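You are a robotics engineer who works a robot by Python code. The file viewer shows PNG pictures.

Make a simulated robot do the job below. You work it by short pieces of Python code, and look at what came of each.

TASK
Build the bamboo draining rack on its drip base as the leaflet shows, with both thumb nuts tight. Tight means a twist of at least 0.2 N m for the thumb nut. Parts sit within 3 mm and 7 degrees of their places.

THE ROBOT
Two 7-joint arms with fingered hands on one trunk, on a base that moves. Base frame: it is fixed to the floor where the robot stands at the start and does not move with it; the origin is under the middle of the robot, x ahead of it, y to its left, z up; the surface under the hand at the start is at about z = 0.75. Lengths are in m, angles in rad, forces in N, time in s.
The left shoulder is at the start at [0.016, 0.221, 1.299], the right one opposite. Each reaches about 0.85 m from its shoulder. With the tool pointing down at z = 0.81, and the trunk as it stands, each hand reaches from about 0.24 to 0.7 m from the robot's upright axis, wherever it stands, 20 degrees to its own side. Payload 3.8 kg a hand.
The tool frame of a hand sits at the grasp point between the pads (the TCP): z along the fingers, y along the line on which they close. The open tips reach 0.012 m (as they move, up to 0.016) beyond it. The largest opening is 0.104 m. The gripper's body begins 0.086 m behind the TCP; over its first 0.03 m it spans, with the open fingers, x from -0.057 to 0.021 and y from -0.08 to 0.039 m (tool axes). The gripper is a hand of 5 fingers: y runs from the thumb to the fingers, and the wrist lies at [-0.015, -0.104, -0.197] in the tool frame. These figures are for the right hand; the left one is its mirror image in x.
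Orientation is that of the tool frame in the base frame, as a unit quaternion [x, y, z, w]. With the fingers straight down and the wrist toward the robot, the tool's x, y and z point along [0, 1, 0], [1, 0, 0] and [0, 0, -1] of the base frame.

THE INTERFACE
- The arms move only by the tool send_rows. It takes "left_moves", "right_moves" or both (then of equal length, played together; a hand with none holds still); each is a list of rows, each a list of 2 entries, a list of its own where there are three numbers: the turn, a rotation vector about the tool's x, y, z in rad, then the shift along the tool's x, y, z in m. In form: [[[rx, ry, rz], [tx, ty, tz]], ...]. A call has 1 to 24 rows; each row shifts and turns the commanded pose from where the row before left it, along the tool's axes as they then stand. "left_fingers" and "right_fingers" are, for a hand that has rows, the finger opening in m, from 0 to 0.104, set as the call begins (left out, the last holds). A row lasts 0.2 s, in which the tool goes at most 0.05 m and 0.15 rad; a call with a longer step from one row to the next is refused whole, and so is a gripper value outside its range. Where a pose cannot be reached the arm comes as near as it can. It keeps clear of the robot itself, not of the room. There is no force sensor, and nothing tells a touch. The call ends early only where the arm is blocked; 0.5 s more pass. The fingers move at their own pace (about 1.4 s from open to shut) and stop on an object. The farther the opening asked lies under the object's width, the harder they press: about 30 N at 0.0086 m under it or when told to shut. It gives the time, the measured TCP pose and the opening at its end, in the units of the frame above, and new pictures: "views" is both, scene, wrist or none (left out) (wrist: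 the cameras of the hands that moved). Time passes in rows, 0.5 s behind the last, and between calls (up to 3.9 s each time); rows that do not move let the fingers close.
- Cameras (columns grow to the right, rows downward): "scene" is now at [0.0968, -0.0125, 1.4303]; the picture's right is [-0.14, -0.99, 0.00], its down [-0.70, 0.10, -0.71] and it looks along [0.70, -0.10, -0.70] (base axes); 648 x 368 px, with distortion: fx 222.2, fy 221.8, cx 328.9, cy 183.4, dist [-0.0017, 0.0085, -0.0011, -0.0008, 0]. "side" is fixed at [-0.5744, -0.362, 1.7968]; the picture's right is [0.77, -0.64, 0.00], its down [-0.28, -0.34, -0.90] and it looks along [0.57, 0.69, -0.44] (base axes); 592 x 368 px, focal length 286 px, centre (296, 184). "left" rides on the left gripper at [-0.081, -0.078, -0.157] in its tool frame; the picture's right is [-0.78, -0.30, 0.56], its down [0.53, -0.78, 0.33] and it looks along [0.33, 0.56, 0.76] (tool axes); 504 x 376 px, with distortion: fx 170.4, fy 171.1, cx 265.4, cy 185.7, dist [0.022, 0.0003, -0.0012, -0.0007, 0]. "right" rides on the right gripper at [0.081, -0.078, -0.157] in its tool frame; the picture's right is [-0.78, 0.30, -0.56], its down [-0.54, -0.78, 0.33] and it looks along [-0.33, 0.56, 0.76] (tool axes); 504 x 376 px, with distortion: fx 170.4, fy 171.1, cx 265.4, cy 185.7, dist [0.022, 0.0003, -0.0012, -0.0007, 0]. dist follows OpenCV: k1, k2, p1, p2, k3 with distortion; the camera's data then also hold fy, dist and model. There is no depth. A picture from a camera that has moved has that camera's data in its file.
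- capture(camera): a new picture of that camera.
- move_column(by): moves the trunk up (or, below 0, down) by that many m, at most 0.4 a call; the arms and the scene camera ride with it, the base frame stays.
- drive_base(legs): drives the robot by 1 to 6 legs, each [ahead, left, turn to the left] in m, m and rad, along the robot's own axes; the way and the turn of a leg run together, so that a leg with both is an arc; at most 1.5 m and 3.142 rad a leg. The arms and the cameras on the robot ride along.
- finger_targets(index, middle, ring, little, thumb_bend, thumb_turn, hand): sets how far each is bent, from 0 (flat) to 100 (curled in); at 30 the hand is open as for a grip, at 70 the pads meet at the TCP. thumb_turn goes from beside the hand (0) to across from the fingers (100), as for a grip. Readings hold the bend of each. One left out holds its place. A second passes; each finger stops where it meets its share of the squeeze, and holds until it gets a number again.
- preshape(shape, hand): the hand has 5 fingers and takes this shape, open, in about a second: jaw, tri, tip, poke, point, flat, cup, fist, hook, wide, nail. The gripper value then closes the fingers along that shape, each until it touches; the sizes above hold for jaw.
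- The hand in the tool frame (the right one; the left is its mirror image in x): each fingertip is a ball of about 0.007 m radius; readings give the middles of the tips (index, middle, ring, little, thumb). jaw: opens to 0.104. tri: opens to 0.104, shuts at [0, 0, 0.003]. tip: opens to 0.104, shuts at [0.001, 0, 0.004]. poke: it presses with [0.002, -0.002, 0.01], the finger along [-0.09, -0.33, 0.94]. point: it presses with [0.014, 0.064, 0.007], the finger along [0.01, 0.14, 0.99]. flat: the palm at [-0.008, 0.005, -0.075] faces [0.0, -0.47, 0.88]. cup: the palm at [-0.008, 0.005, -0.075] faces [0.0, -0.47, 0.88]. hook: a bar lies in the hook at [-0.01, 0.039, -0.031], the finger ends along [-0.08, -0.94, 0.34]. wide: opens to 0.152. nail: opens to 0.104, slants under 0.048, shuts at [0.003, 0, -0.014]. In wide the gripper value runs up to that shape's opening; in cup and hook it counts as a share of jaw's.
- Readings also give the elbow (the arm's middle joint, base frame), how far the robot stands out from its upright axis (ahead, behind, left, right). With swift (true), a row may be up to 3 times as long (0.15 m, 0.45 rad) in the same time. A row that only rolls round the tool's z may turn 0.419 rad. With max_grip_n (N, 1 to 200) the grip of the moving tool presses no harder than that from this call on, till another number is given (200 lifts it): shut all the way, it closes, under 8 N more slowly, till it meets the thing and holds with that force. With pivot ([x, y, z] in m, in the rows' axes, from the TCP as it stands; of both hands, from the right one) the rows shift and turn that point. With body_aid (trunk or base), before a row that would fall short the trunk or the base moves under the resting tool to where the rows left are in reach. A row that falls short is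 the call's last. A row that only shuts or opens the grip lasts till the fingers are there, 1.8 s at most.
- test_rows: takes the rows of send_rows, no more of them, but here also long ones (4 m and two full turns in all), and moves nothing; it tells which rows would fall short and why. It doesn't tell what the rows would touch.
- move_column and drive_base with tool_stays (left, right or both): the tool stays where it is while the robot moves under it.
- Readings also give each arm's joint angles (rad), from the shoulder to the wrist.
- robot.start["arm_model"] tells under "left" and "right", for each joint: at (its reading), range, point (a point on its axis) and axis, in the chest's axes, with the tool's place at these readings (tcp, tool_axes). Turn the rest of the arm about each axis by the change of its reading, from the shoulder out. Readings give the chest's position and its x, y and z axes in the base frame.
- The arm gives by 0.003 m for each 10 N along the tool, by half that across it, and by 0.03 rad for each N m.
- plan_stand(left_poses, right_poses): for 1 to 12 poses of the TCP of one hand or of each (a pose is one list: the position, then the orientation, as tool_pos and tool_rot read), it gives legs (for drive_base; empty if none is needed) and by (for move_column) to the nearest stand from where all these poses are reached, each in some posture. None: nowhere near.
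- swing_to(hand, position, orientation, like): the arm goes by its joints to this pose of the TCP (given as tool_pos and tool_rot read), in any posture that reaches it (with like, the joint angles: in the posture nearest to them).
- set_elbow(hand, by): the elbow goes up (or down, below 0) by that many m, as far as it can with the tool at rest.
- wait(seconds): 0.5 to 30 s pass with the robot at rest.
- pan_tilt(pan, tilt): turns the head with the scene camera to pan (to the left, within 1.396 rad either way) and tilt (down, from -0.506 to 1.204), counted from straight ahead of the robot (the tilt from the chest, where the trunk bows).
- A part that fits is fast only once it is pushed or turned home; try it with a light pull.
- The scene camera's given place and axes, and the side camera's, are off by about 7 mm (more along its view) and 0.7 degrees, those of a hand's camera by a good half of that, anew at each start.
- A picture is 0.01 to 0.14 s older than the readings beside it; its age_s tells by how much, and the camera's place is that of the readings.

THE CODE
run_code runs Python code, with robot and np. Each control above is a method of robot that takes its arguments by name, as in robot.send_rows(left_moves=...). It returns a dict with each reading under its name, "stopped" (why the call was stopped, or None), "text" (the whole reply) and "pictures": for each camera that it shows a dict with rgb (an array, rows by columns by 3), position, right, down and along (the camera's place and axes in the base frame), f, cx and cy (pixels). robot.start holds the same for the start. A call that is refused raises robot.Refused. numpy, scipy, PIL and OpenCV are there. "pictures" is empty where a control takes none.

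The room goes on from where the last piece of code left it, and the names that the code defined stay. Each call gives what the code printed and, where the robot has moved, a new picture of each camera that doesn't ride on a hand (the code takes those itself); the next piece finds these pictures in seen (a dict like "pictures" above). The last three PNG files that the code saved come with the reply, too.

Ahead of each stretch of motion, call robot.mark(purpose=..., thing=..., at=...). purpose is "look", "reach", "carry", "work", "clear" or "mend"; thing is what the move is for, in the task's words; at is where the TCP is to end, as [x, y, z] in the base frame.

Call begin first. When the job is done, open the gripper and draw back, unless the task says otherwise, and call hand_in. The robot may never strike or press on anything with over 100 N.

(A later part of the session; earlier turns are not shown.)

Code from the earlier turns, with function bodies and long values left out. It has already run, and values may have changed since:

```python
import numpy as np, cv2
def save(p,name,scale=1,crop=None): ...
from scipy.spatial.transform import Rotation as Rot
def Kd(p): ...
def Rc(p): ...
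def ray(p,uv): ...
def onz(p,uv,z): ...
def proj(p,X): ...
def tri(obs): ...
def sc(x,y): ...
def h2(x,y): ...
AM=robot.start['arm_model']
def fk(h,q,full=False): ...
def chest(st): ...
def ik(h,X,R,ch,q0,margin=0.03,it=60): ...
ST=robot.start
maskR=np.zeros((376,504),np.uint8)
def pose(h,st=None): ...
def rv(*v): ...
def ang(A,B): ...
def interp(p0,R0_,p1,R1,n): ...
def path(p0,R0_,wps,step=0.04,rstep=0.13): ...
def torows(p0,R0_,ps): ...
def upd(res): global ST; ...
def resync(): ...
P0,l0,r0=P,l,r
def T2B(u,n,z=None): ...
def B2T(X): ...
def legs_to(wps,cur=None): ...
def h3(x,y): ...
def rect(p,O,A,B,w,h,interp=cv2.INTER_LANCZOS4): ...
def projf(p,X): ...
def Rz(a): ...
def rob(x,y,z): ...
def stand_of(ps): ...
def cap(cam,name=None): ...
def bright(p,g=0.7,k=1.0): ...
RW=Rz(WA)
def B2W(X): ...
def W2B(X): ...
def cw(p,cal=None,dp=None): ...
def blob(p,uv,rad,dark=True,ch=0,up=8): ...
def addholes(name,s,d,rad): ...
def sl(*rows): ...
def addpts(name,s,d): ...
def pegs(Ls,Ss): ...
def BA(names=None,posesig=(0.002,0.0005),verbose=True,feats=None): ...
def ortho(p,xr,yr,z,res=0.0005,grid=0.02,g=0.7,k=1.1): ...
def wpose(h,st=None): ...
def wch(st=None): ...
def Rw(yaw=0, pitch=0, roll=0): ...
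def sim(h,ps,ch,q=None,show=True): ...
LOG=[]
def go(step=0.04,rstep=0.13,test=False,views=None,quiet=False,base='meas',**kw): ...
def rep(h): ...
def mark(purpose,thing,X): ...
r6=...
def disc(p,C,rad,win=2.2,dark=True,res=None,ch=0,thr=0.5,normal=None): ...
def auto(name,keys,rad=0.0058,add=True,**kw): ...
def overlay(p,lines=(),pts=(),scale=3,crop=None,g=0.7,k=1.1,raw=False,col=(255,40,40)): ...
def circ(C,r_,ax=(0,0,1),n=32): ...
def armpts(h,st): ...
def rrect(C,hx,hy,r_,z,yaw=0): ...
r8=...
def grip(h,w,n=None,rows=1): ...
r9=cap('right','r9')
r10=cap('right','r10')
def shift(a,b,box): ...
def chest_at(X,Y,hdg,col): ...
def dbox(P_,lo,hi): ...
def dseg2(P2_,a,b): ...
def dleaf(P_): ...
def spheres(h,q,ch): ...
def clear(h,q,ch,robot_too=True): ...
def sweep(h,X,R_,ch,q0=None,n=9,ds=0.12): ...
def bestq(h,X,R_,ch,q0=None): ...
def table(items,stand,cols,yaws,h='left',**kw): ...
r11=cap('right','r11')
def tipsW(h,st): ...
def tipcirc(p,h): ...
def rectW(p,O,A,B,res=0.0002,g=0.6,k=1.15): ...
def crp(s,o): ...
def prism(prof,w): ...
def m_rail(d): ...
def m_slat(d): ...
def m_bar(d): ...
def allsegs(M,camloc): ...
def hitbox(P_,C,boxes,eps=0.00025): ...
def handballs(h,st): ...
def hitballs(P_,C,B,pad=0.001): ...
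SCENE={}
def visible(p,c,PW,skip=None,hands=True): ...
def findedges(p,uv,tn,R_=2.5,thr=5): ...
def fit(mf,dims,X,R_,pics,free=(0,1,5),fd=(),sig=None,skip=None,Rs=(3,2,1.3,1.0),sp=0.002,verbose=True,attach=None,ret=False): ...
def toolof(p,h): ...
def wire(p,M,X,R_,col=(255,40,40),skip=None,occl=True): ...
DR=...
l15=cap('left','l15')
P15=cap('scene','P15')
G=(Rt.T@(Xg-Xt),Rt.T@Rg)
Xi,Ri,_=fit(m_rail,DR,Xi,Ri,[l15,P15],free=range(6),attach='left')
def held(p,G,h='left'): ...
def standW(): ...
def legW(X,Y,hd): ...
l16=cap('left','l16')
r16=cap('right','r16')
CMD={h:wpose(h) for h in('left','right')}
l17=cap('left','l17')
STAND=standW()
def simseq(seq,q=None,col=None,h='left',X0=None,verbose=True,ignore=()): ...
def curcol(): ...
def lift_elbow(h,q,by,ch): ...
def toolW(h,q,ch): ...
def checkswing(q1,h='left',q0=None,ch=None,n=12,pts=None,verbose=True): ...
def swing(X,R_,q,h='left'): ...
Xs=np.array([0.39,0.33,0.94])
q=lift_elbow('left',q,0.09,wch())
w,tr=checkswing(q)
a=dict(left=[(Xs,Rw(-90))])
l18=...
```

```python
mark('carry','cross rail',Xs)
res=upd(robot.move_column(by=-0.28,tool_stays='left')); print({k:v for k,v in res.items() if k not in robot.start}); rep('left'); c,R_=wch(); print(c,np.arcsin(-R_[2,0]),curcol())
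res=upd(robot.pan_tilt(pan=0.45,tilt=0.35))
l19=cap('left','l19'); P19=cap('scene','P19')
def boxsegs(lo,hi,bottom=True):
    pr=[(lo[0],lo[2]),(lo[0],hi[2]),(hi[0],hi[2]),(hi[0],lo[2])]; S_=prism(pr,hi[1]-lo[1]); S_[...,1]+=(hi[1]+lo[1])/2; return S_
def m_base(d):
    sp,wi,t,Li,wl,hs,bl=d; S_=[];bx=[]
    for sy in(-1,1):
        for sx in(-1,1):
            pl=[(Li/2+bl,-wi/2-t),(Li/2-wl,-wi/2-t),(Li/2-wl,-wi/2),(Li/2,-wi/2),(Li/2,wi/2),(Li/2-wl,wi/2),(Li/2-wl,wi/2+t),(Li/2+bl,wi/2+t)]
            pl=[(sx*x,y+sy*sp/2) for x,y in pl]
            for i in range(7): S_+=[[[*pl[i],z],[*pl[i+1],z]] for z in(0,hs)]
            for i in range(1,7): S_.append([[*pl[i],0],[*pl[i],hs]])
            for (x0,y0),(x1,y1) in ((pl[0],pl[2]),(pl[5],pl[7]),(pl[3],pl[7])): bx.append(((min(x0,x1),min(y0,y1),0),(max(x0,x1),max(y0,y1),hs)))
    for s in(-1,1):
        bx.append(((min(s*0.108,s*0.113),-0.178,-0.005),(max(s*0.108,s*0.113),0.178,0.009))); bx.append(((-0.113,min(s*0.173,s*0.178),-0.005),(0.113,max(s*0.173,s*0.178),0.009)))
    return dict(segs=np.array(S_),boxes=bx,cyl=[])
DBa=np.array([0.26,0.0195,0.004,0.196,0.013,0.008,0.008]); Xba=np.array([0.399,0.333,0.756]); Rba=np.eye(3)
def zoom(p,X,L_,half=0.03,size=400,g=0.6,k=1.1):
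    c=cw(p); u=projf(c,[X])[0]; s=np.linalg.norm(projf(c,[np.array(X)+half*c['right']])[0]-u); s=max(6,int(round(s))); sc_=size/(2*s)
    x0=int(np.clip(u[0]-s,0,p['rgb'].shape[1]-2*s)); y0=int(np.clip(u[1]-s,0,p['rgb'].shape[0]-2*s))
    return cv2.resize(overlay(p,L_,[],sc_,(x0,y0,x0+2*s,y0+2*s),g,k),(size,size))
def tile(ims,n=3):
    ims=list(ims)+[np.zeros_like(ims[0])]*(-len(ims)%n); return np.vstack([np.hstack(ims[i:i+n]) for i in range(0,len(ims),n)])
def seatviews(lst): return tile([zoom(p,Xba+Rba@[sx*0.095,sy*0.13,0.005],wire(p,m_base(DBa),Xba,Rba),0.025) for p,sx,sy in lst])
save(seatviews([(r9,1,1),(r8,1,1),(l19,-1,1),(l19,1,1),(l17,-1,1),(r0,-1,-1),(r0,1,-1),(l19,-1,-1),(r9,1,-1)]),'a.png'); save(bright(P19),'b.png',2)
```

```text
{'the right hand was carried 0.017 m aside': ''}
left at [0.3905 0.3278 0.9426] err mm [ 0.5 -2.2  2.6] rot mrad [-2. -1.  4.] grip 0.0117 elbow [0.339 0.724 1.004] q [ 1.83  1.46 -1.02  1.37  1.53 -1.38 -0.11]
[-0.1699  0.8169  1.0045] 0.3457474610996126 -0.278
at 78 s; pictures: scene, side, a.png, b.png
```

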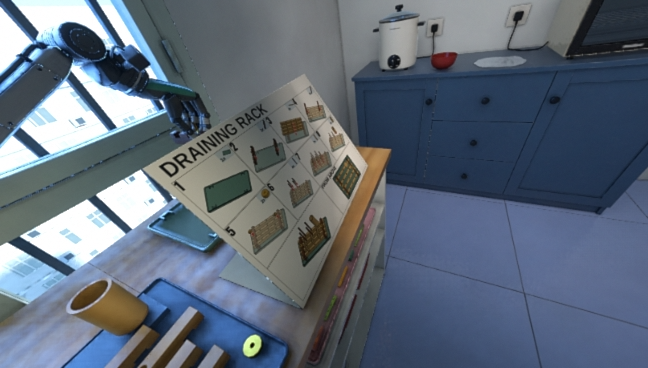

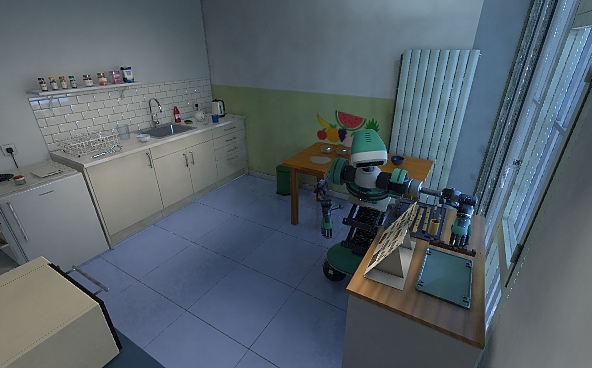

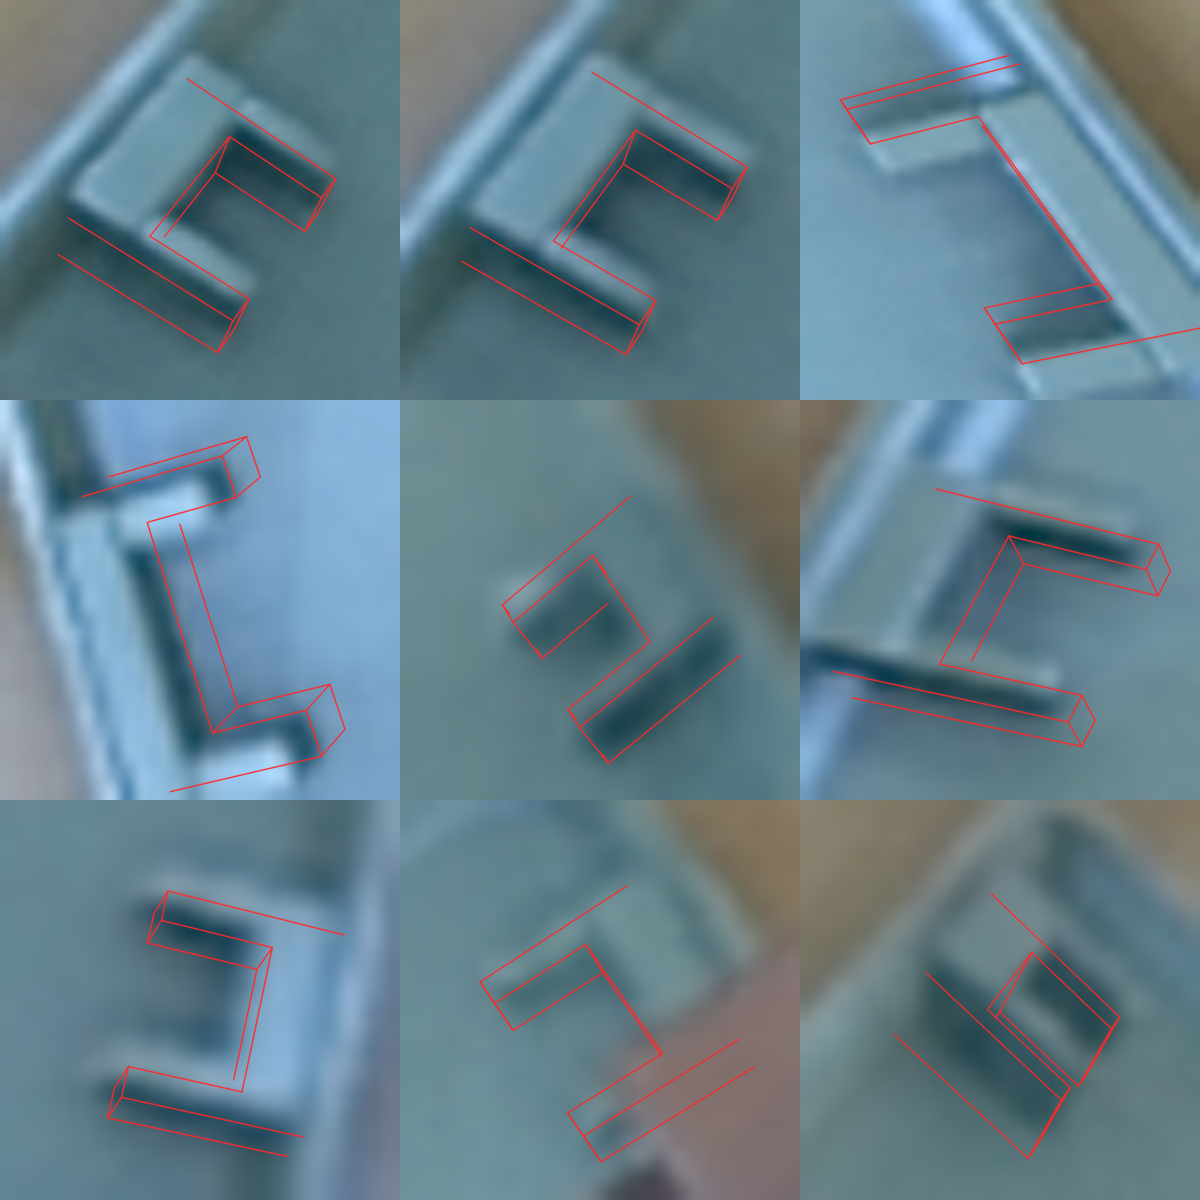

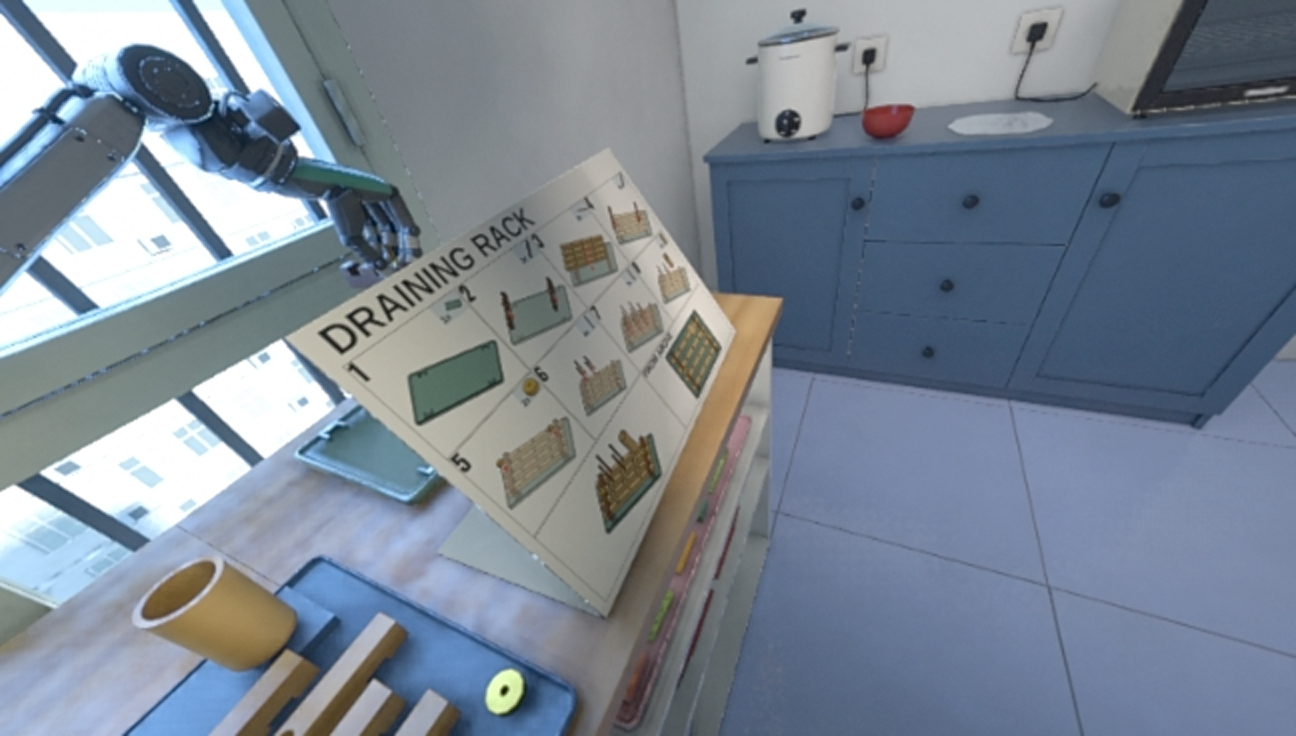

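```python
TRK=[(0.087,-0.021,0.022,1.387),(0,-0.021,0.022,1.300),(-0.18,0.0258,0.187,1.1153),(-0.278,0.0719,0.3457,1.0045),(-0.37,0.115,0.5,0.895)]
def chest_at(X,Y,hdg,col):
    t=np.array(sorted(TRK)); dx,pit,z=[np.interp(col,t[:,0],t[:,i]) for i in(1,2,3)]; Rh=Rz(np.radians(hdg))
    return np.array([X,Y,z])+Rh@[dx,0,0],Rh@rv(0,pit,0)
maskL=np.zeros((376,504),np.uint8)
cv2.fillPoly(maskL,[(np.array([(0,460),(60,445),(130,447),(178,460),(205,430),(320,347),(375,310),(420,297),(445,308),(450,340),(437,390),(405,402),(398,490),(355,560),(295,635),(290,690),(265,752),(0,752)])/2).astype(np.int32)],1)
def handballs(h,st,own=False):
    X,R_=wpose(h,st); s=1 if h=='left' else -1; T=np.array(st[h+'_fingertips']); B=[]
    for i in range(4):
        t=T[i]; mcp=np.array([t[0]-s*(0.008,0.004,0.001,-0.001)[i],0.028,-0.080]); d=t-mcp; L_=np.linalg.norm(d); n_=np.array([0,d[2],-d[1]])/np.hypot(d[1],d[2])
        bul=np.sqrt(max(((0.0455,0.0455,0.0435,0.0385)[i])**2-(L_/2)**2,1e-5))*0.85; pip=mcp+d*0.54+n_*bul; dip=mcp+d*0.85+n_*bul*0.55
        for a,b,r_ in((t,dip,0.0068),(dip,pip,0.0075),(pip,mcp,0.0085)): B+=[[*(a+(b-a)*k),r_] for k in np.linspace(0,1,6)[:-1]]
    t=T[4]; base=np.array([s*0.006,-0.035,-0.085]); ip=t+(base-t)*0.30+[0,-0.007,0]
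    for a,b,r0_,r1_ in((t,ip,0.0075,0.0095),(ip+(base-ip)*0.1,base,0.0115,0.0135)): B+=[[*(a+(b-a)*k),r0_+(r1_-r0_)*k] for k in np.linspace(0,1,8)]
    if not own: B+=[[s*x,y,z,0.024] for x in(0.002,0.03) for y,z in((0.015,-0.085),(-0.015,-0.105),(-0.04,-0.125))]+[[s*0.015,-0.065,-0.15,0.04],[s*0.015,-0.104,-0.197,0.045]]
    B=np.array(B); B[:,:3]=X+B[:,:3]@R_.T; return B
def visible(p,c,PW,skip=None,hands=True):
    ok=np.ones(len(PW),bool); C=c['position']
    for k,(M,X,R_) in SCENE.items():
        if k==skip: continue
        ok&=~hitbox((PW-X)@R_,(C-X)@R_,M['boxes'])
    for (M,X,R_) in p.get('occ',[]): ok&=~hitbox((PW-X)@R_,(C-X)@R_,M['boxes'],-0.0008)
    if hands and 'st' in p:
        for h in('left','right'): ok&=~hitballs(PW,C,handballs(h,p['st'],p['cam']==h))
    uv=projf(c,PW); H,W_=p['rgb'].shape[:2]
    ok&=(uv[:,0]>3)&(uv[:,0]<W_-4)&(uv[:,1]>3)&(uv[:,1]<H-4)&((PW-C)@c['along']>0.03)
    if p['cam'] in('left','right'):
        m=maskL if p['cam']=='left' else maskR; j=np.nonzero(ok)[0]; ok[j]=m[uv[j,1].round().astype(int),uv[j,0].round().astype(int)]==0
    elif p['cam']=='scene':
        t=np.linspace(0,1,60)[None,:,None]; j=np.nonzero(ok)[0]; Q=(PW[j,None]*(1-t)+C*t).reshape(-1,3); ok[j]=dleaf(Q).reshape(len(j),-1).min(1)>0.008 if len(j) else ok[j]
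    return ok
GA=fit(m_rail,DR,Xi,Ri,[l19],free=range(6),attach='left')[:2]; print(GA[0],Rot.from_matrix(GA[1]@G[1].T).as_rotvec())
for p in(l15,l16,l17,l18):
    g=fit(m_rail,DR,*GA,[p],free=range(6),attach='left'); 
for p in (l15,l16,l17,l18,l19): p['occ']=[(m_rail(DR),*held(p,GA))]
Xba,Rba,DBa=fit(m_base,DBa,np.array([0.399,0.3335,0.758]),np.eye(3),[r9,r8,r10,r11,l19,l18,l17,r6],free=(0,1,2,5),fd=range(6),Rs=(2.5,2,1.5,1),sp=0.001); print(Xba)
save(seatviews([(r9,1,1),(r8,1,1),(l19,-1,1),(l19,1,1),(l17,-1,1),(l18,-1,1),(l18,1,1),(l19,-1,-1),(r9,1,-1)]),'a.png')
c=cw(l19); L_=wire(l19,m_rail(DR),*held(l19,GA))+[(circ(b[:3],b[3],(b[:3]-c['position'])/np.linalg.norm(b[:3]-c['position']),12),(0,255,0)) for b in handballs('left',l19['st'],True)]
save(overlay(l19,L_,[],6,(180,140,380,280),0.6),'b.png')
```

```text
fit d [ -0.5   1.2   1.3 -52.2  -4.7 -11.2] dims [195.   18.3  29.2  21.7  12.   48. ] sd [0.2 0.3 0.5 4.7 9.1 4.4] n/med [(274, 0.28)]
[-0.      0.0004  0.0284] [-0.0266 -0.0282 -0.0396]
fit d [ 0.3 -0.6 -0.5 48.5 -6.8 17.6] dims [195.   18.3  29.2  21.7  12.   48. ] sd [0.2 0.2 0.4 4.3 7.7 4.3] n/med [(279, 0.26)]
fit d [-0.2 -1.2 -1.9 27.  -2.  26.1] dims [195.   18.3  29.2  21.7  12.   48. ] sd [0.2 0.3 0.5 4.5 7.5 4.1] n/med [(280, 0.3)]
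fit d [ 1.  -0.5 -0.7 23.  -0.  22.7] dims [195.   18.3  29.2  21.7  12.   48. ] sd [0.2 0.2 0.4 4.3 6.8 3.7] n/med [(281, 0.25)]
fit d [ 1.1 -0.5  0.  27.9  1.3 20. ] dims [195.   18.3  29.2  21.7  12.   48. ] sd [0.2 0.2 0.4 4.8 8.2 4.4] n/med [(278, 0.28)]
fit d [-0.4  3.2  4.7  0.   0.  -7.5] dims [255.8  19.4   4.  196.6  13.4   7.    8. ] sd [0.  0.1 0.1 0.3 0.3 0.1 0.1 0.1 0.1 0.1] n/med [(497, 0.38), (507, 0.4), (483, 0.45), (508, 0.72), (459, 0.21), (461, 0.19), (519, 0.5), (664, 0.42)]
[0.3986 0.3367 0.7627]
at 78 s; pictures: a.png, b.png
```

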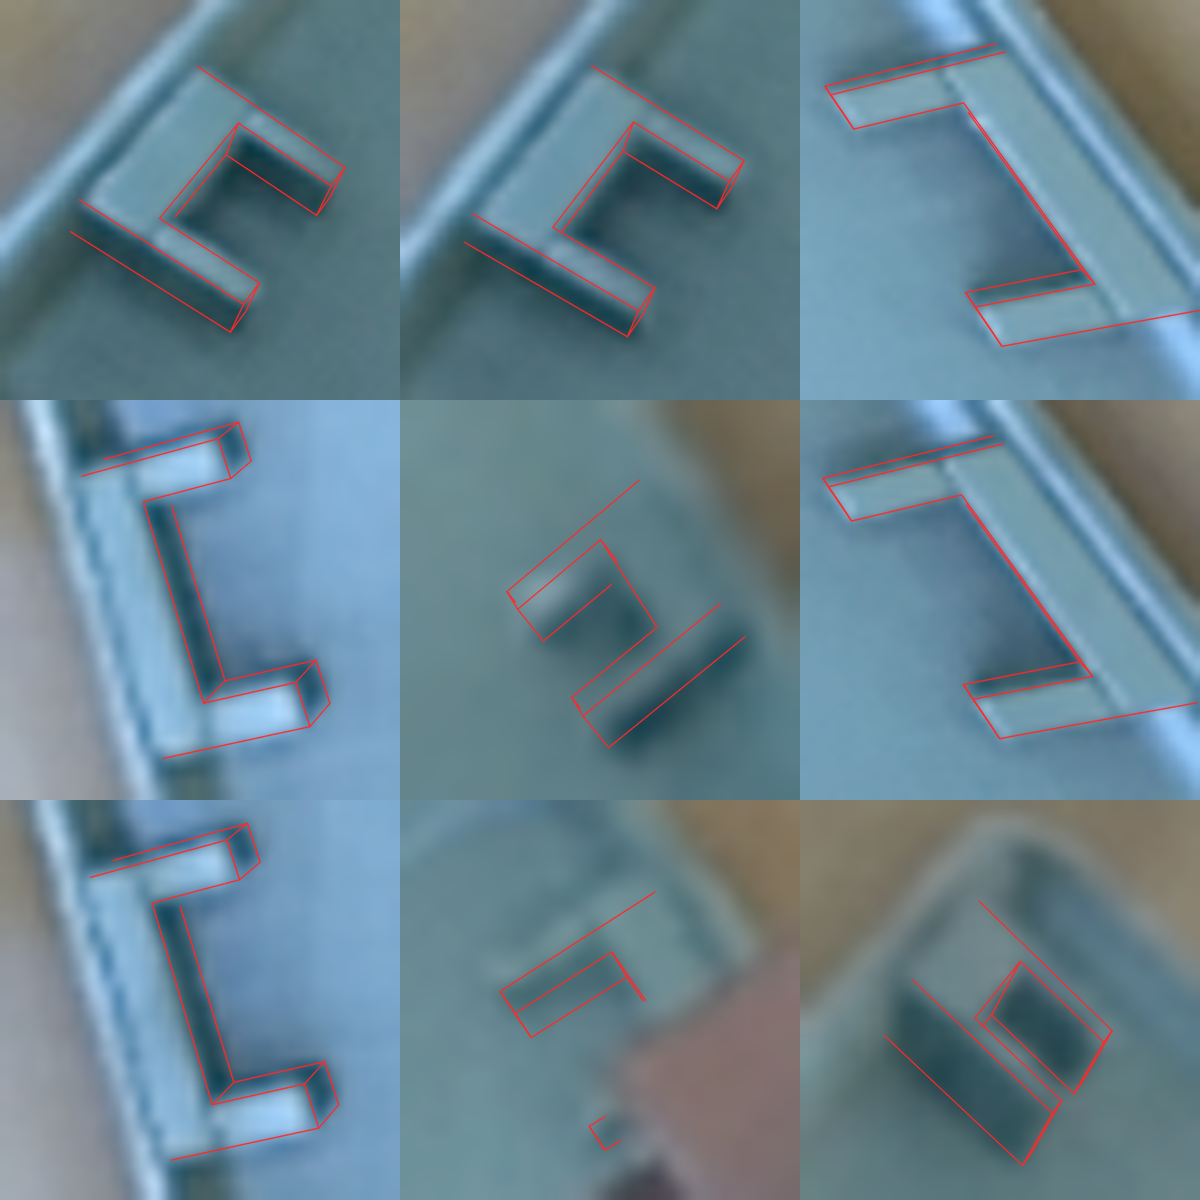

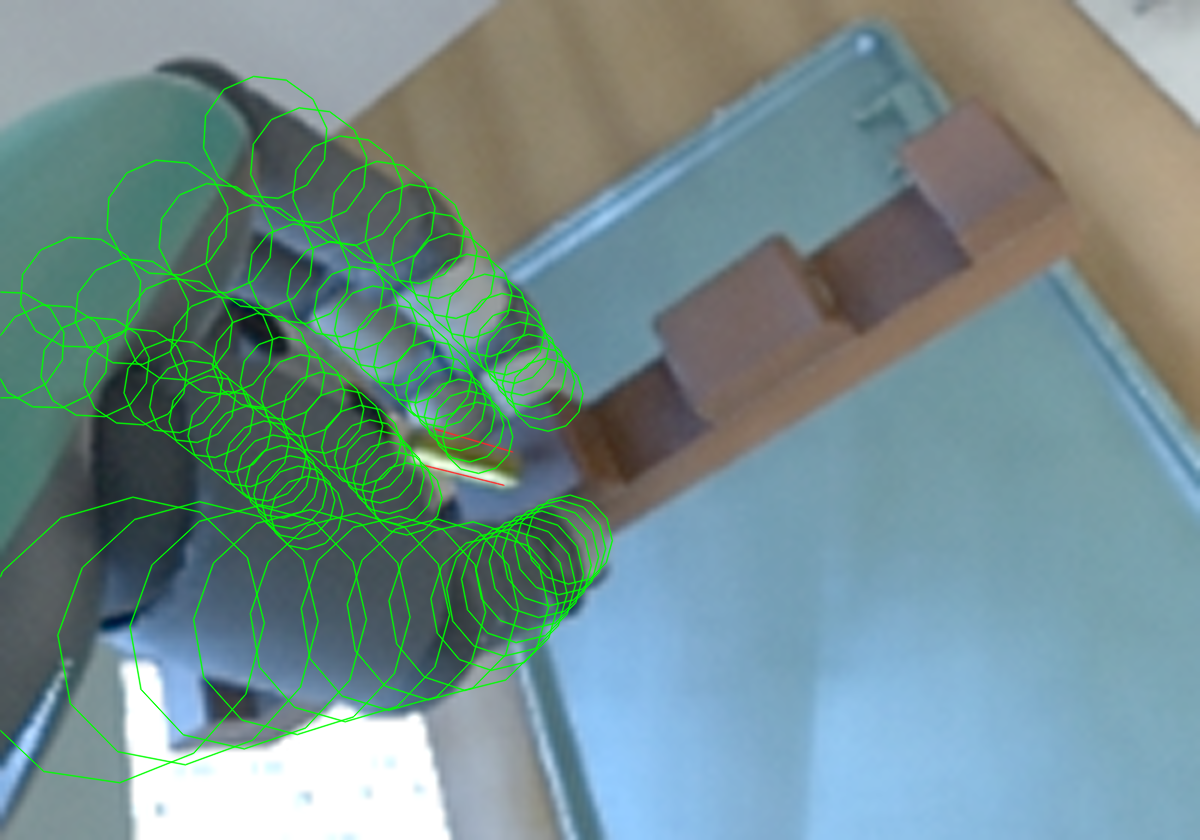

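```python
import inspect
def handballs(h,st,own=False):
    X,R_=wpose(h,st); s=1 if h=='left' else -1; T=np.array(st[h+'_fingertips']); B=[]
    for i in range(4):
        t=T[i]; mcp=np.array([t[0]-s*(0.008,0.004,0.001,-0.001)[i],0.028,-0.080]); d=t-mcp; L_=np.linalg.norm(d); n_=np.array([0,d[2],-d[1]])/np.hypot(d[1],d[2])
        bul=np.sqrt(max(((0.0455,0.0455,0.0435,0.0385)[i])**2-(L_/2)**2,1e-5))*0.85; pip=mcp+d*0.54+n_*bul; dip=mcp+d*0.85+n_*bul*0.55
        for a,b,r_ in((t,dip,0.0068),(dip,pip,0.0075),(pip,mcp,0.0085)): B+=[[*(a+(b-a)*k),r_] for k in np.linspace(0,1,6)[:-1]]
    t=T[4]; base=np.array([-s*0.002,-0.024,-0.085]); ip=t+(base-t)*0.28+[0,-0.009,0]
    for a,b,r0_,r1_ in((t,ip,0.0078,0.0095),(ip+(base-ip)*0.2,base,0.0135,0.0135)): B+=[[*(a+(b-a)*k),r0_+(r1_-r0_)*k] for k in np.linspace(0,1,8)]
    if not own: B+=[[s*x,y,z,0.024] for x in(0.002,0.03) for y,z in((0.015,-0.085),(-0.015,-0.105),(-0.04,-0.125))]+[[s*0.015,-0.065,-0.15,0.04],[s*0.015,-0.104,-0.197,0.045]]
    B=np.array(B); B[:,:3]=X+B[:,:3]@R_.T; return B
_vis=visible
def visible(p,c,PW,skip=None,hands=True):
    if skip=='held': p={**p,'occ':[]}
    return _vis(p,c,PW,skip,hands)
def fith(mf,d,G_,pics,**kw):
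    return fit(mf,d,*G_,pics,free=range(6),attach='left',skip='held',**kw)[:2]
GA=fith(m_rail,DR,(Xi,Ri),[l15,l16,l17,l18,l19,P15,r16]); print(GA[0],Rot.from_matrix(GA[1]@G[1].T).as_rotvec())
for p in (l15,l17,l19): fith(m_rail,DR,GA,[p])
def toolfor(X,R_,G_):
    Rt=R_@G_[1].T; return np.array(X)-Rt@G_[0],Rt
DBa[0]=0.26
Xba,Rba,DBa=fit(m_base,DBa,np.array([0.399,0.335,0.760]),np.eye(3),[r9,r8,r10,r11,l19,l18,l17,r6],free=(0,1,2,5),fd=range(1,6),Rs=(2.5,2,1.5,1),sp=0.001); print(Xba)
seat=Xba+Rba@[0,-0.13,0]
Tx,Tr=toolfor(seat+[0,0,0.035],Rba,GA); print(Tx,Rot.from_matrix(Tr@Rw(-90).T).as_rotvec())
q,w,e=simseq([(Tx+[0,0,0.04],Tr),(Tx,Tr),(Tx-[0,0,0.035],Tr)])
a=dict(left=[(Tx+[0,0,0.04],Tr),(Tx,Tr,0.02)])
if go(test=True,**a) and w[0]>0.03:
    mark('carry','cross rail',Tx); go(**a); l20=cap('left','l20'); P20=cap('scene','P20')
    l20['occ']=[(m_rail(DR),*held(l20,GA))]
    L_=wire(l20,m_rail(DR),*held(l20,GA),skip='held')+wire(l20,m_base(DBa),Xba,Rba,(255,255,0))
    save(overlay(l20,L_,[],6,(185,140,385,300),0.6),'a.png')
```

```text
fit d [  0.1   0.1  -0.7 -26.1   0.2   9. ] dims [195.   18.3  29.2  21.7  12.   48. ] sd [0.1 0.1 0.1 2.2 1.4 0.7] n/med [(329, 0.45), (325, 0.43), (340, 0.31), (339, 0.33), (287, 0.59), (285, 0.33), (139, 0.44)]
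[ 0.0006 -0.0008  0.0264] [-0.0004 -0.0226 -0.0198]
fit d [  0.3  -0.1   0.   26.8  11.1 -11.6] dims [195.   18.3  29.2  21.7  12.   48. ] sd [0.1 0.1 0.3 4.2 3.  1.7] n/med [(341, 0.28)]
fit d [ 0.6  0.3  0.6 -0.8  6.5 -2. ] dims [195.   18.3  29.2  21.7  12.   48. ] sd [0.1 0.1 0.3 4.3 2.9 1.5] n/med [(338, 0.26)]
fit d [ -0.2   1.    1.6 -23.9   8.4 -23.3] dims [195.   18.3  29.2  21.7  12.   48. ] sd [0.1 0.1 0.3 5.4 3.5 1.6] n/med [(342, 0.29)]
fit d [-0.4  0.2  1.   0.   0.  -8.9] dims [260.   20.7   3.  197.1  13.7   7.6   8. ] sd [0.  0.1 0.1 0.3 0.2 0.1 0.1 0.1 0.1] n/med [(489, 0.51), (508, 0.44), (495, 0.41), (527, 0.55), (471, 0.32), (475, 0.3), (532, 0.55), (626, 0.4)]
[0.3986 0.3352 0.761 ]
[0.3961 0.2048 0.8224] [-0.012  -0.0293 -0.0275]
  [0.396 0.205 0.862] err 0.0001 clear 0.053 elbow-cup q [ 1.81  1.04 -1.08  0.81  1.43 -1.18 -0.34] elbow [0.291 0.611 0.987]
  [0.396 0.205 0.822] err 0.0000 clear 0.039 elbow-cup q [ 1.72  1.06 -1.09  0.84  1.47 -1.1  -0.33] elbow [0.295 0.617 0.973]
  [0.396 0.205 0.787] err 0.0000 clear 0.026 elbow-cup q [ 1.65  1.07 -1.09  0.85  1.49 -1.03 -0.34] elbow [0.295 0.62  0.961]
TEST 6 rows: ['every row is in reach']
at 78 s; pictures: scene, side
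```

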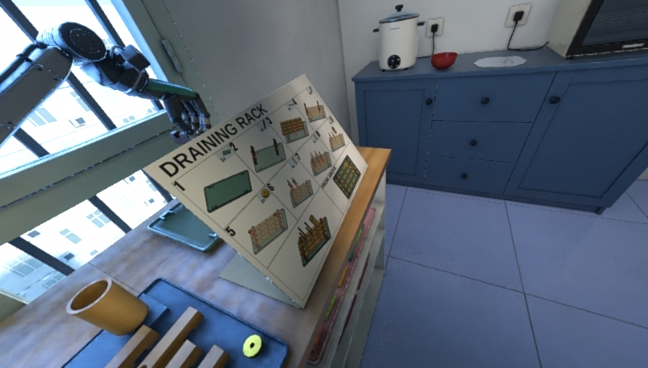

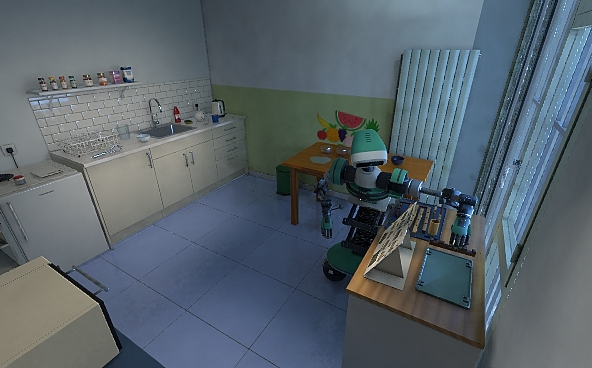

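```python
mark('carry','cross rail',Tx); go(**a); l20=cap('left','l20'); P20=cap('scene','P20'); print(ST['left_fingertips'])
GA2=fith(m_rail,DR,GA,[l20]); 
l20['occ']=[(m_rail(DR),*held(l20,GA2))]
L_=wire(l20,m_rail(DR),*held(l20,GA2),skip='held')+wire(l20,m_base(DBa),Xba,Rba,(255,255,0))
save(overlay(l20,L_,[],7,(185,140,385,300),0.6),'a.png')
save(tile([cv2.resize(np.ascontiguousarray(bright(p,0.6)[y0:y0+50,x0:x0+60]),None,fx=6,fy=6,interpolation=cv2.INTER_CUBIC) for (x0,y0) in((310,150),(190,230)) for p in(l15,l17,l19,l20)],4),'b.png')
```

```text
left at [0.3989 0.2075 0.8216] err mm [ 2.8  2.7 -0.8] rot mrad [ 2.  2. -3.] grip 0.0112 elbow [0.293 0.618 0.972] q [ 1.69  1.06 -1.03  0.84  1.44 -1.12 -0.35]
[[-0.006, 0.0118, 0.004], [0.0109, 0.0117, 0.0037], [0.0277, 0.0064, -0.0003], [0.043, 0.0092, -0.0115], [-0.0001, -0.0164, 0.003]]
fit d [-0.3  0.3  0.6 -6.9  6.4 -1.4] dims [195.   18.3  29.2  21.7  12.   48. ] sd [0.1 0.1 0.2 4.6 2.7 1.5] n/med [(336, 0.27)]
at 81 s; pictures: scene, side, a.png, b.png
```

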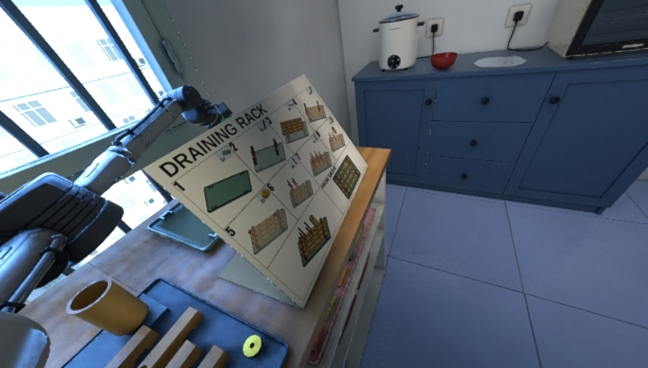

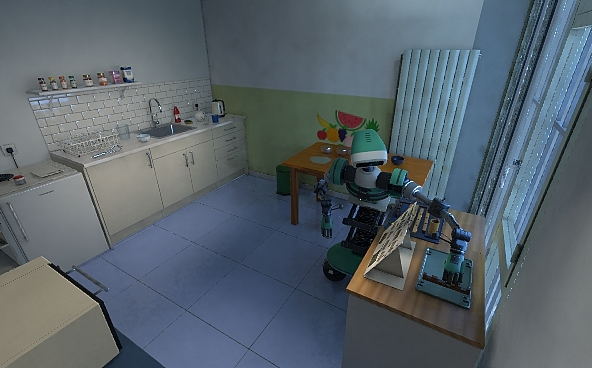

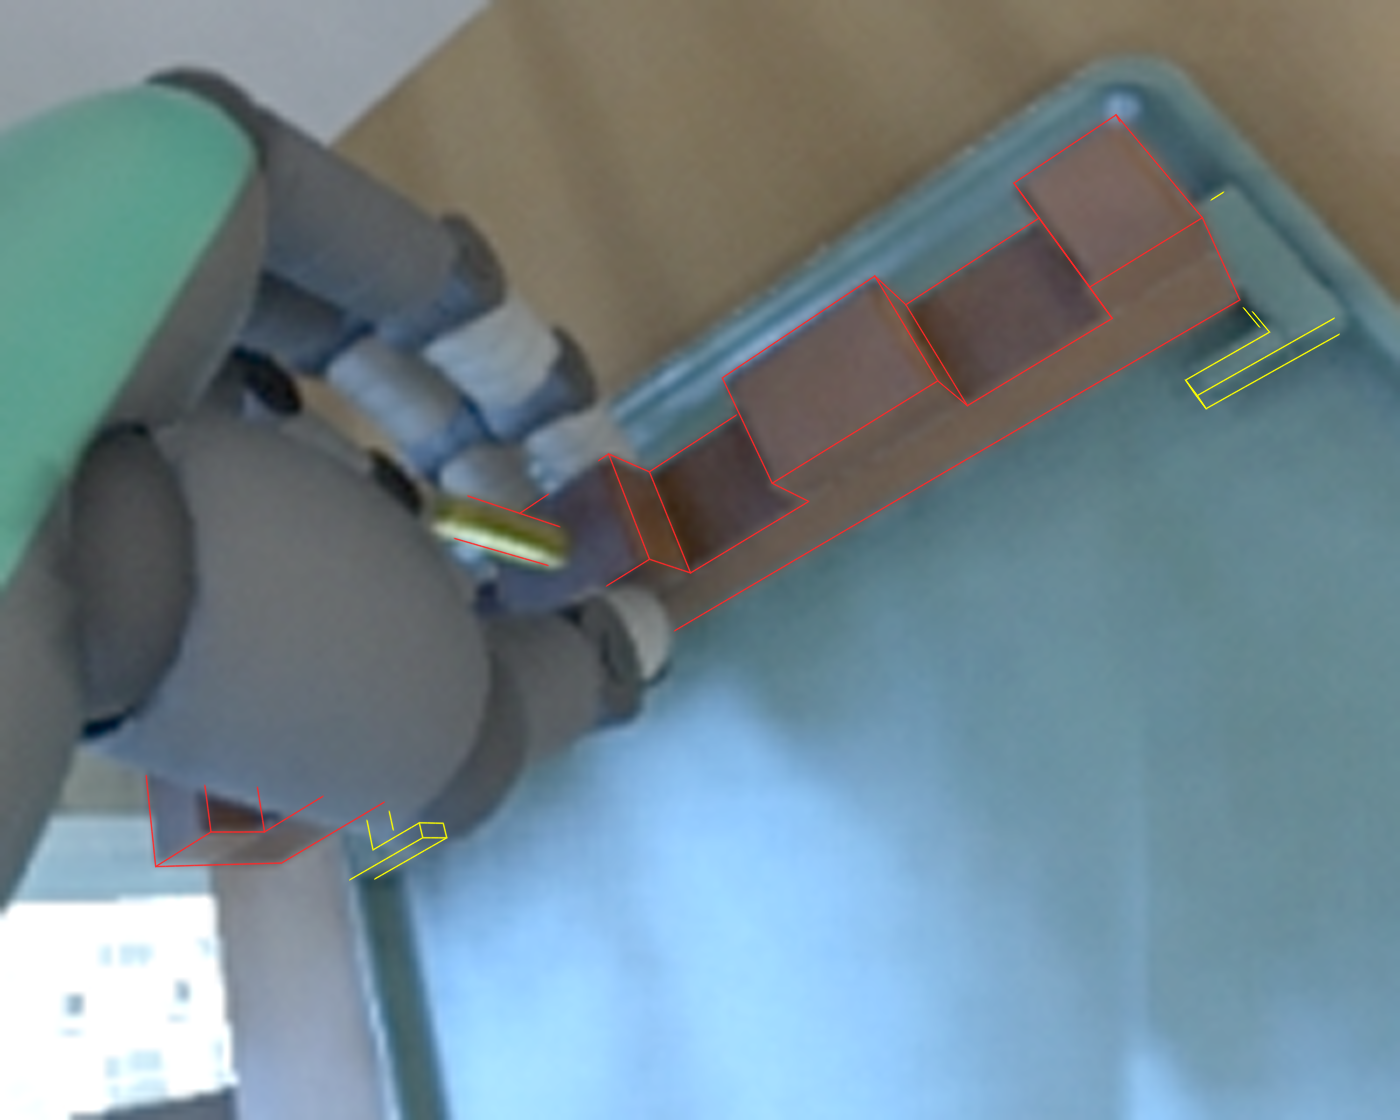

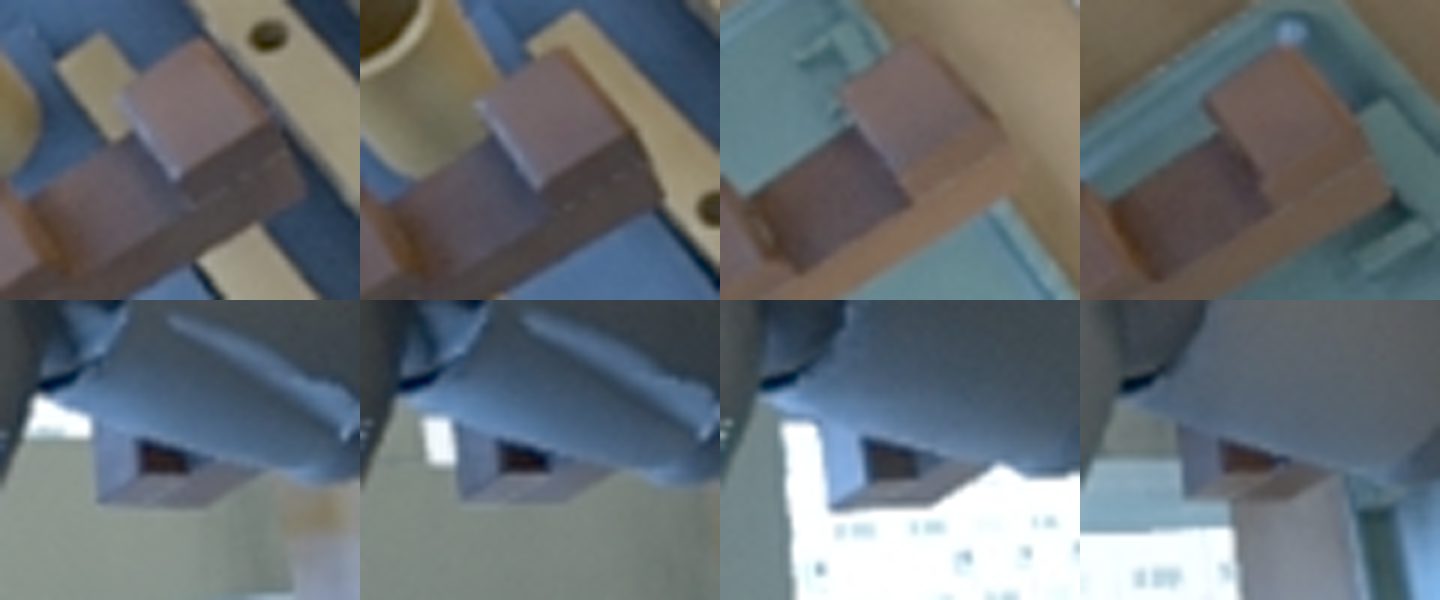

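```python
DBa=np.array([0.26,0.0196,0.004,0.1966,0.0135,0.0075,0.008])
Xb2,Rb2,_=fit(m_base,DBa,Xba,Rba,[l19,l18,l17,l16,l20],free=(0,1,2,5),Rs=(2,1.5,1),sp=0.001); print(Xb2,Rot.from_matrix(Rb2).as_rotvec())
Xba,Rba=Xb2,Rz(-0.0075); GA=GA2
seat=Xba+Rba@[0,-0.13,0]
def toolcam(p): return toolof(p,'left')
def nudge(p,G_,X,R_,step=0.01,**kw):
    """move so that the held part (pose G_ in picture p) goes to X,R_; relative to the commanded pose"""
    Xh,Rh=held(p,G_); dR=R_@Rh.T; Xt,Rt=toolof(p,'left'); Xn=np.array(X)+dR@(Xt-Xh)
    print('nudge',((Xn-Xt)*1e3).round(1),(Rot.from_matrix(dR).as_rotvec()*1e3).round(0))
    Xc,Rc_=wpose('left'); return go(left=[(Xc+Xn-Xt,dR@Rc_,step)],**kw)
nudge(l20,GA,seat+[0,0,0.0115],Rba,0.012)
l21=cap('left','l21')
GA=fith(m_rail,DR,GA,[l21]); l21['occ']=[(m_rail(DR),*held(l21,GA))]
Xb3,_,_=fit(m_base,DBa,Xba,Rba,[l21],free=(0,1),Rs=(2,1.5,1),sp=0.0007)
def rel(Xh,Rh,X,R_): print('rel pos mm',(R_.T@(Xh-X)*1e3).round(1),'rot mrad',(Rot.from_matrix(R_.T@Rh).as_rotvec()*1e3).round(0))
rel(*held(l21,GA),Xb3+Rba@[0,-0.13,0],Rba)
L_=wire(l21,m_rail(DR),*held(l21,GA),skip='held')+wire(l21,m_base(DBa),Xb3,Rba,(255,255,0))
save(np.vstack([tile([zoom(l21,seat+[x,0,0.012],L,0.028,600) for x in(0.095,-0.095)],2) for L in(L_,[])]),'a.png')
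```

```text
fit d [ 0.  -0.4  0.4  0.   0.   0.8] dims [260.   19.6   4.  196.6  13.5   7.5   8. ] sd [0.1 0.  0.1 0.3] n/med [(503, 0.22), (496, 0.21), (532, 0.52), (517, 0.39), (149, 0.35)]
[0.3986 0.3347 0.7615] [ 0.      0.     -0.0081]
nudge [ -1.1  -4.4 -21.1] [6. 3. 5.]
left at [0.3966 0.2025 0.801 ] err mm [-1.2 -0.7  0.5] rot mrad [-6. -0.  5.] grip 0.0112 elbow [0.29  0.613 0.964] q [ 1.66  1.04 -1.03  0.82  1.44 -1.08 -0.34]
fit d [-0.1 -0.3 -0.3  9.5 -1.9  0.4] dims [195.   18.3  29.2  21.7  12.   48. ] sd [0.1 0.2 0.3 5.  3.1 1.5] n/med [(333, 0.23)]
fit d [-0.9  0.6  0.   0.   0.   0. ] dims [260.   19.6   4.  196.6  13.5   7.5   8. ] sd [0.1 0.1] n/med [(214, 0.22)]
rel pos mm [ 0.7 -0.5 12.6] rot mrad [ 7. -0.  7.]
at 81 s; pictures: scene, side, a.png
```

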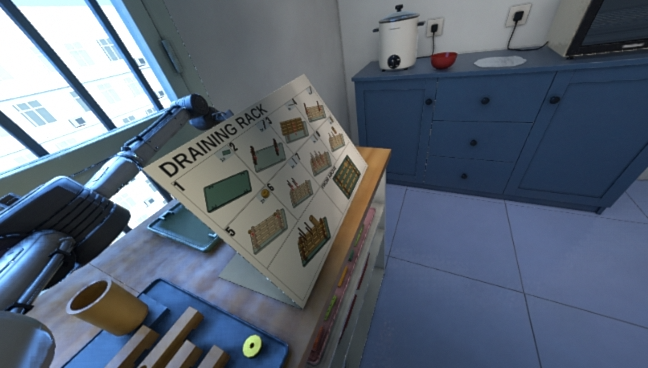

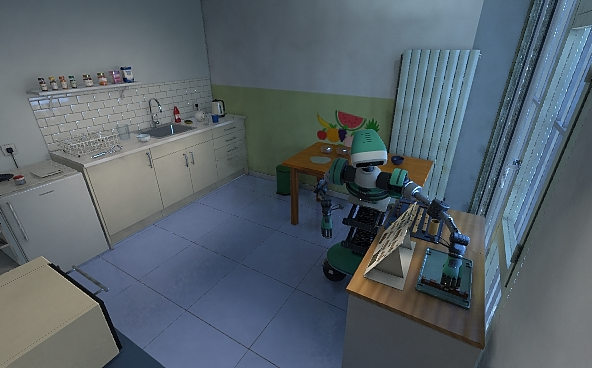

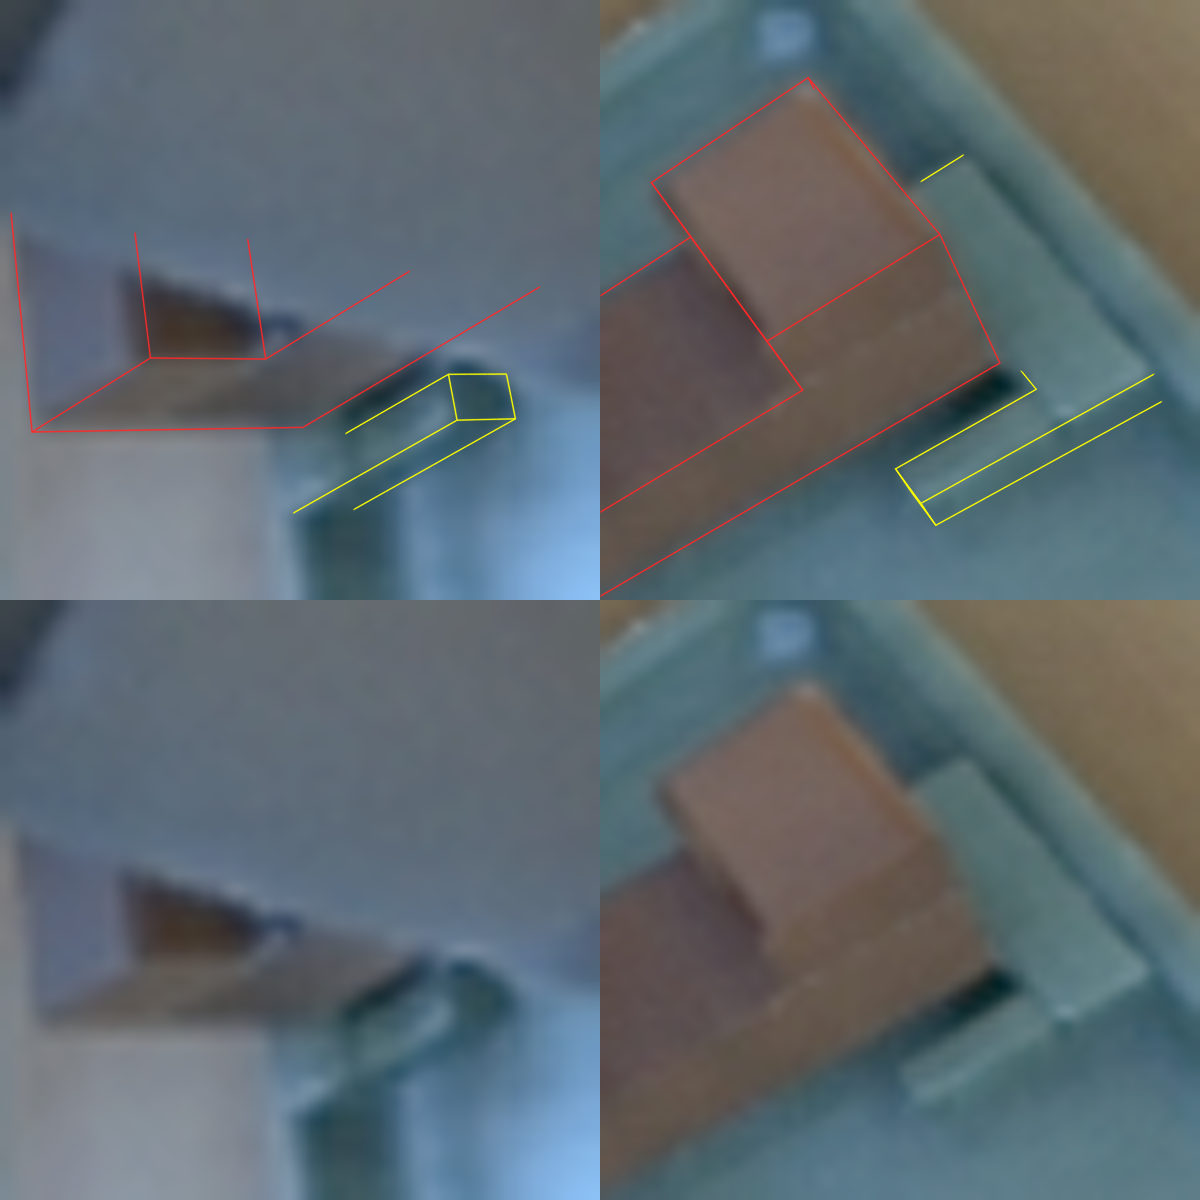

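```python
def nudge(p,G_,X,R_,step=0.01,via=None,**kw):
    Xh,Rh=held(p,G_); dR=R_@Rh.T; Xt,Rt=toolof(p,'left'); Xn=np.array(X)+dR@(Xt-Xh)
    print('nudge',((Xn-Xt)*1e3).round(1),(Rot.from_matrix(dR).as_rotvec()*1e3).round(0))
    Xc,Rc_=wpose('left'); T=Xc+Xn-Xt; w=[(T,dR@Rc_,step)]
    if via is not None: w=[(T+[0,0,via],dR@Rc_,0.02)]+w
    return go(left=w,**kw)
seat=Xb3+Rba@[0,-0.13,0]
mark('carry','cross rail',wpose('left')[0]-[0,0,0.0125])
nudge(l21,GA,seat+[0,0,0.0],Rba,0.004,via=0.011)
l22=cap('left','l22')
GA=fith(m_rail,DR,GA,[l22]); l22['occ']=[(m_rail(DR),*held(l22,GA))]
Xb3,_,_=fit(m_base,DBa,Xba,Rba,[l22],free=(0,1),Rs=(2,1.5,1),sp=0.0007)
rel(*held(l22,GA),Xb3+Rba@[0,-0.13,0],Rba)
L_=wire(l22,m_rail(DR),*held(l22,GA),skip='held')+wire(l22,m_base(DBa),Xb3,Rba,(255,255,0))
save(np.vstack([tile([zoom(l22,seat+[x,0,0.012],L,0.028,600) for x in(0.095,-0.095)],2) for L in(L_,[])]),'a.png'); print(ST['left_fingertips'])
```

```text
nudge [ -0.7   0.7 -12.6] [-7.  0. -7.]
left at [0.3964 0.2029 0.7904] err mm [ 0.5 -0.3  2. ] rot mrad [10. -1. -2.] grip 0.0112 elbow [0.292 0.613 0.957] q [ 1.63  1.04 -1.02  0.83  1.45 -1.06 -0.35]
fit d [ -0.8   0.2  -0.3  -9.9 -38.   -2.7] dims [195.   18.3  29.2  21.7  12.   48. ] sd [0.1 0.1 0.3 5.  3.1 1.6] n/med [(326, 0.26)]
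fit d [-0.5  0.6  0.   0.   0.   0. ] dims [260.   19.6   4.  196.6  13.5   7.5   8. ] sd [0.1 0.1] n/med [(152, 0.22)]
rel pos mm [-1.1  0.   3.5] rot mrad [-6. 39.  0.]
[[-0.006, 0.0118, 0.004], [0.0109, 0.0117, 0.0037], [0.0277, 0.0064, -0.0003], [0.043, 0.0092, -0.0115], [-0.0001, -0.0164, 0.003]]
at 83 s; pictures: scene, side, a.png
```

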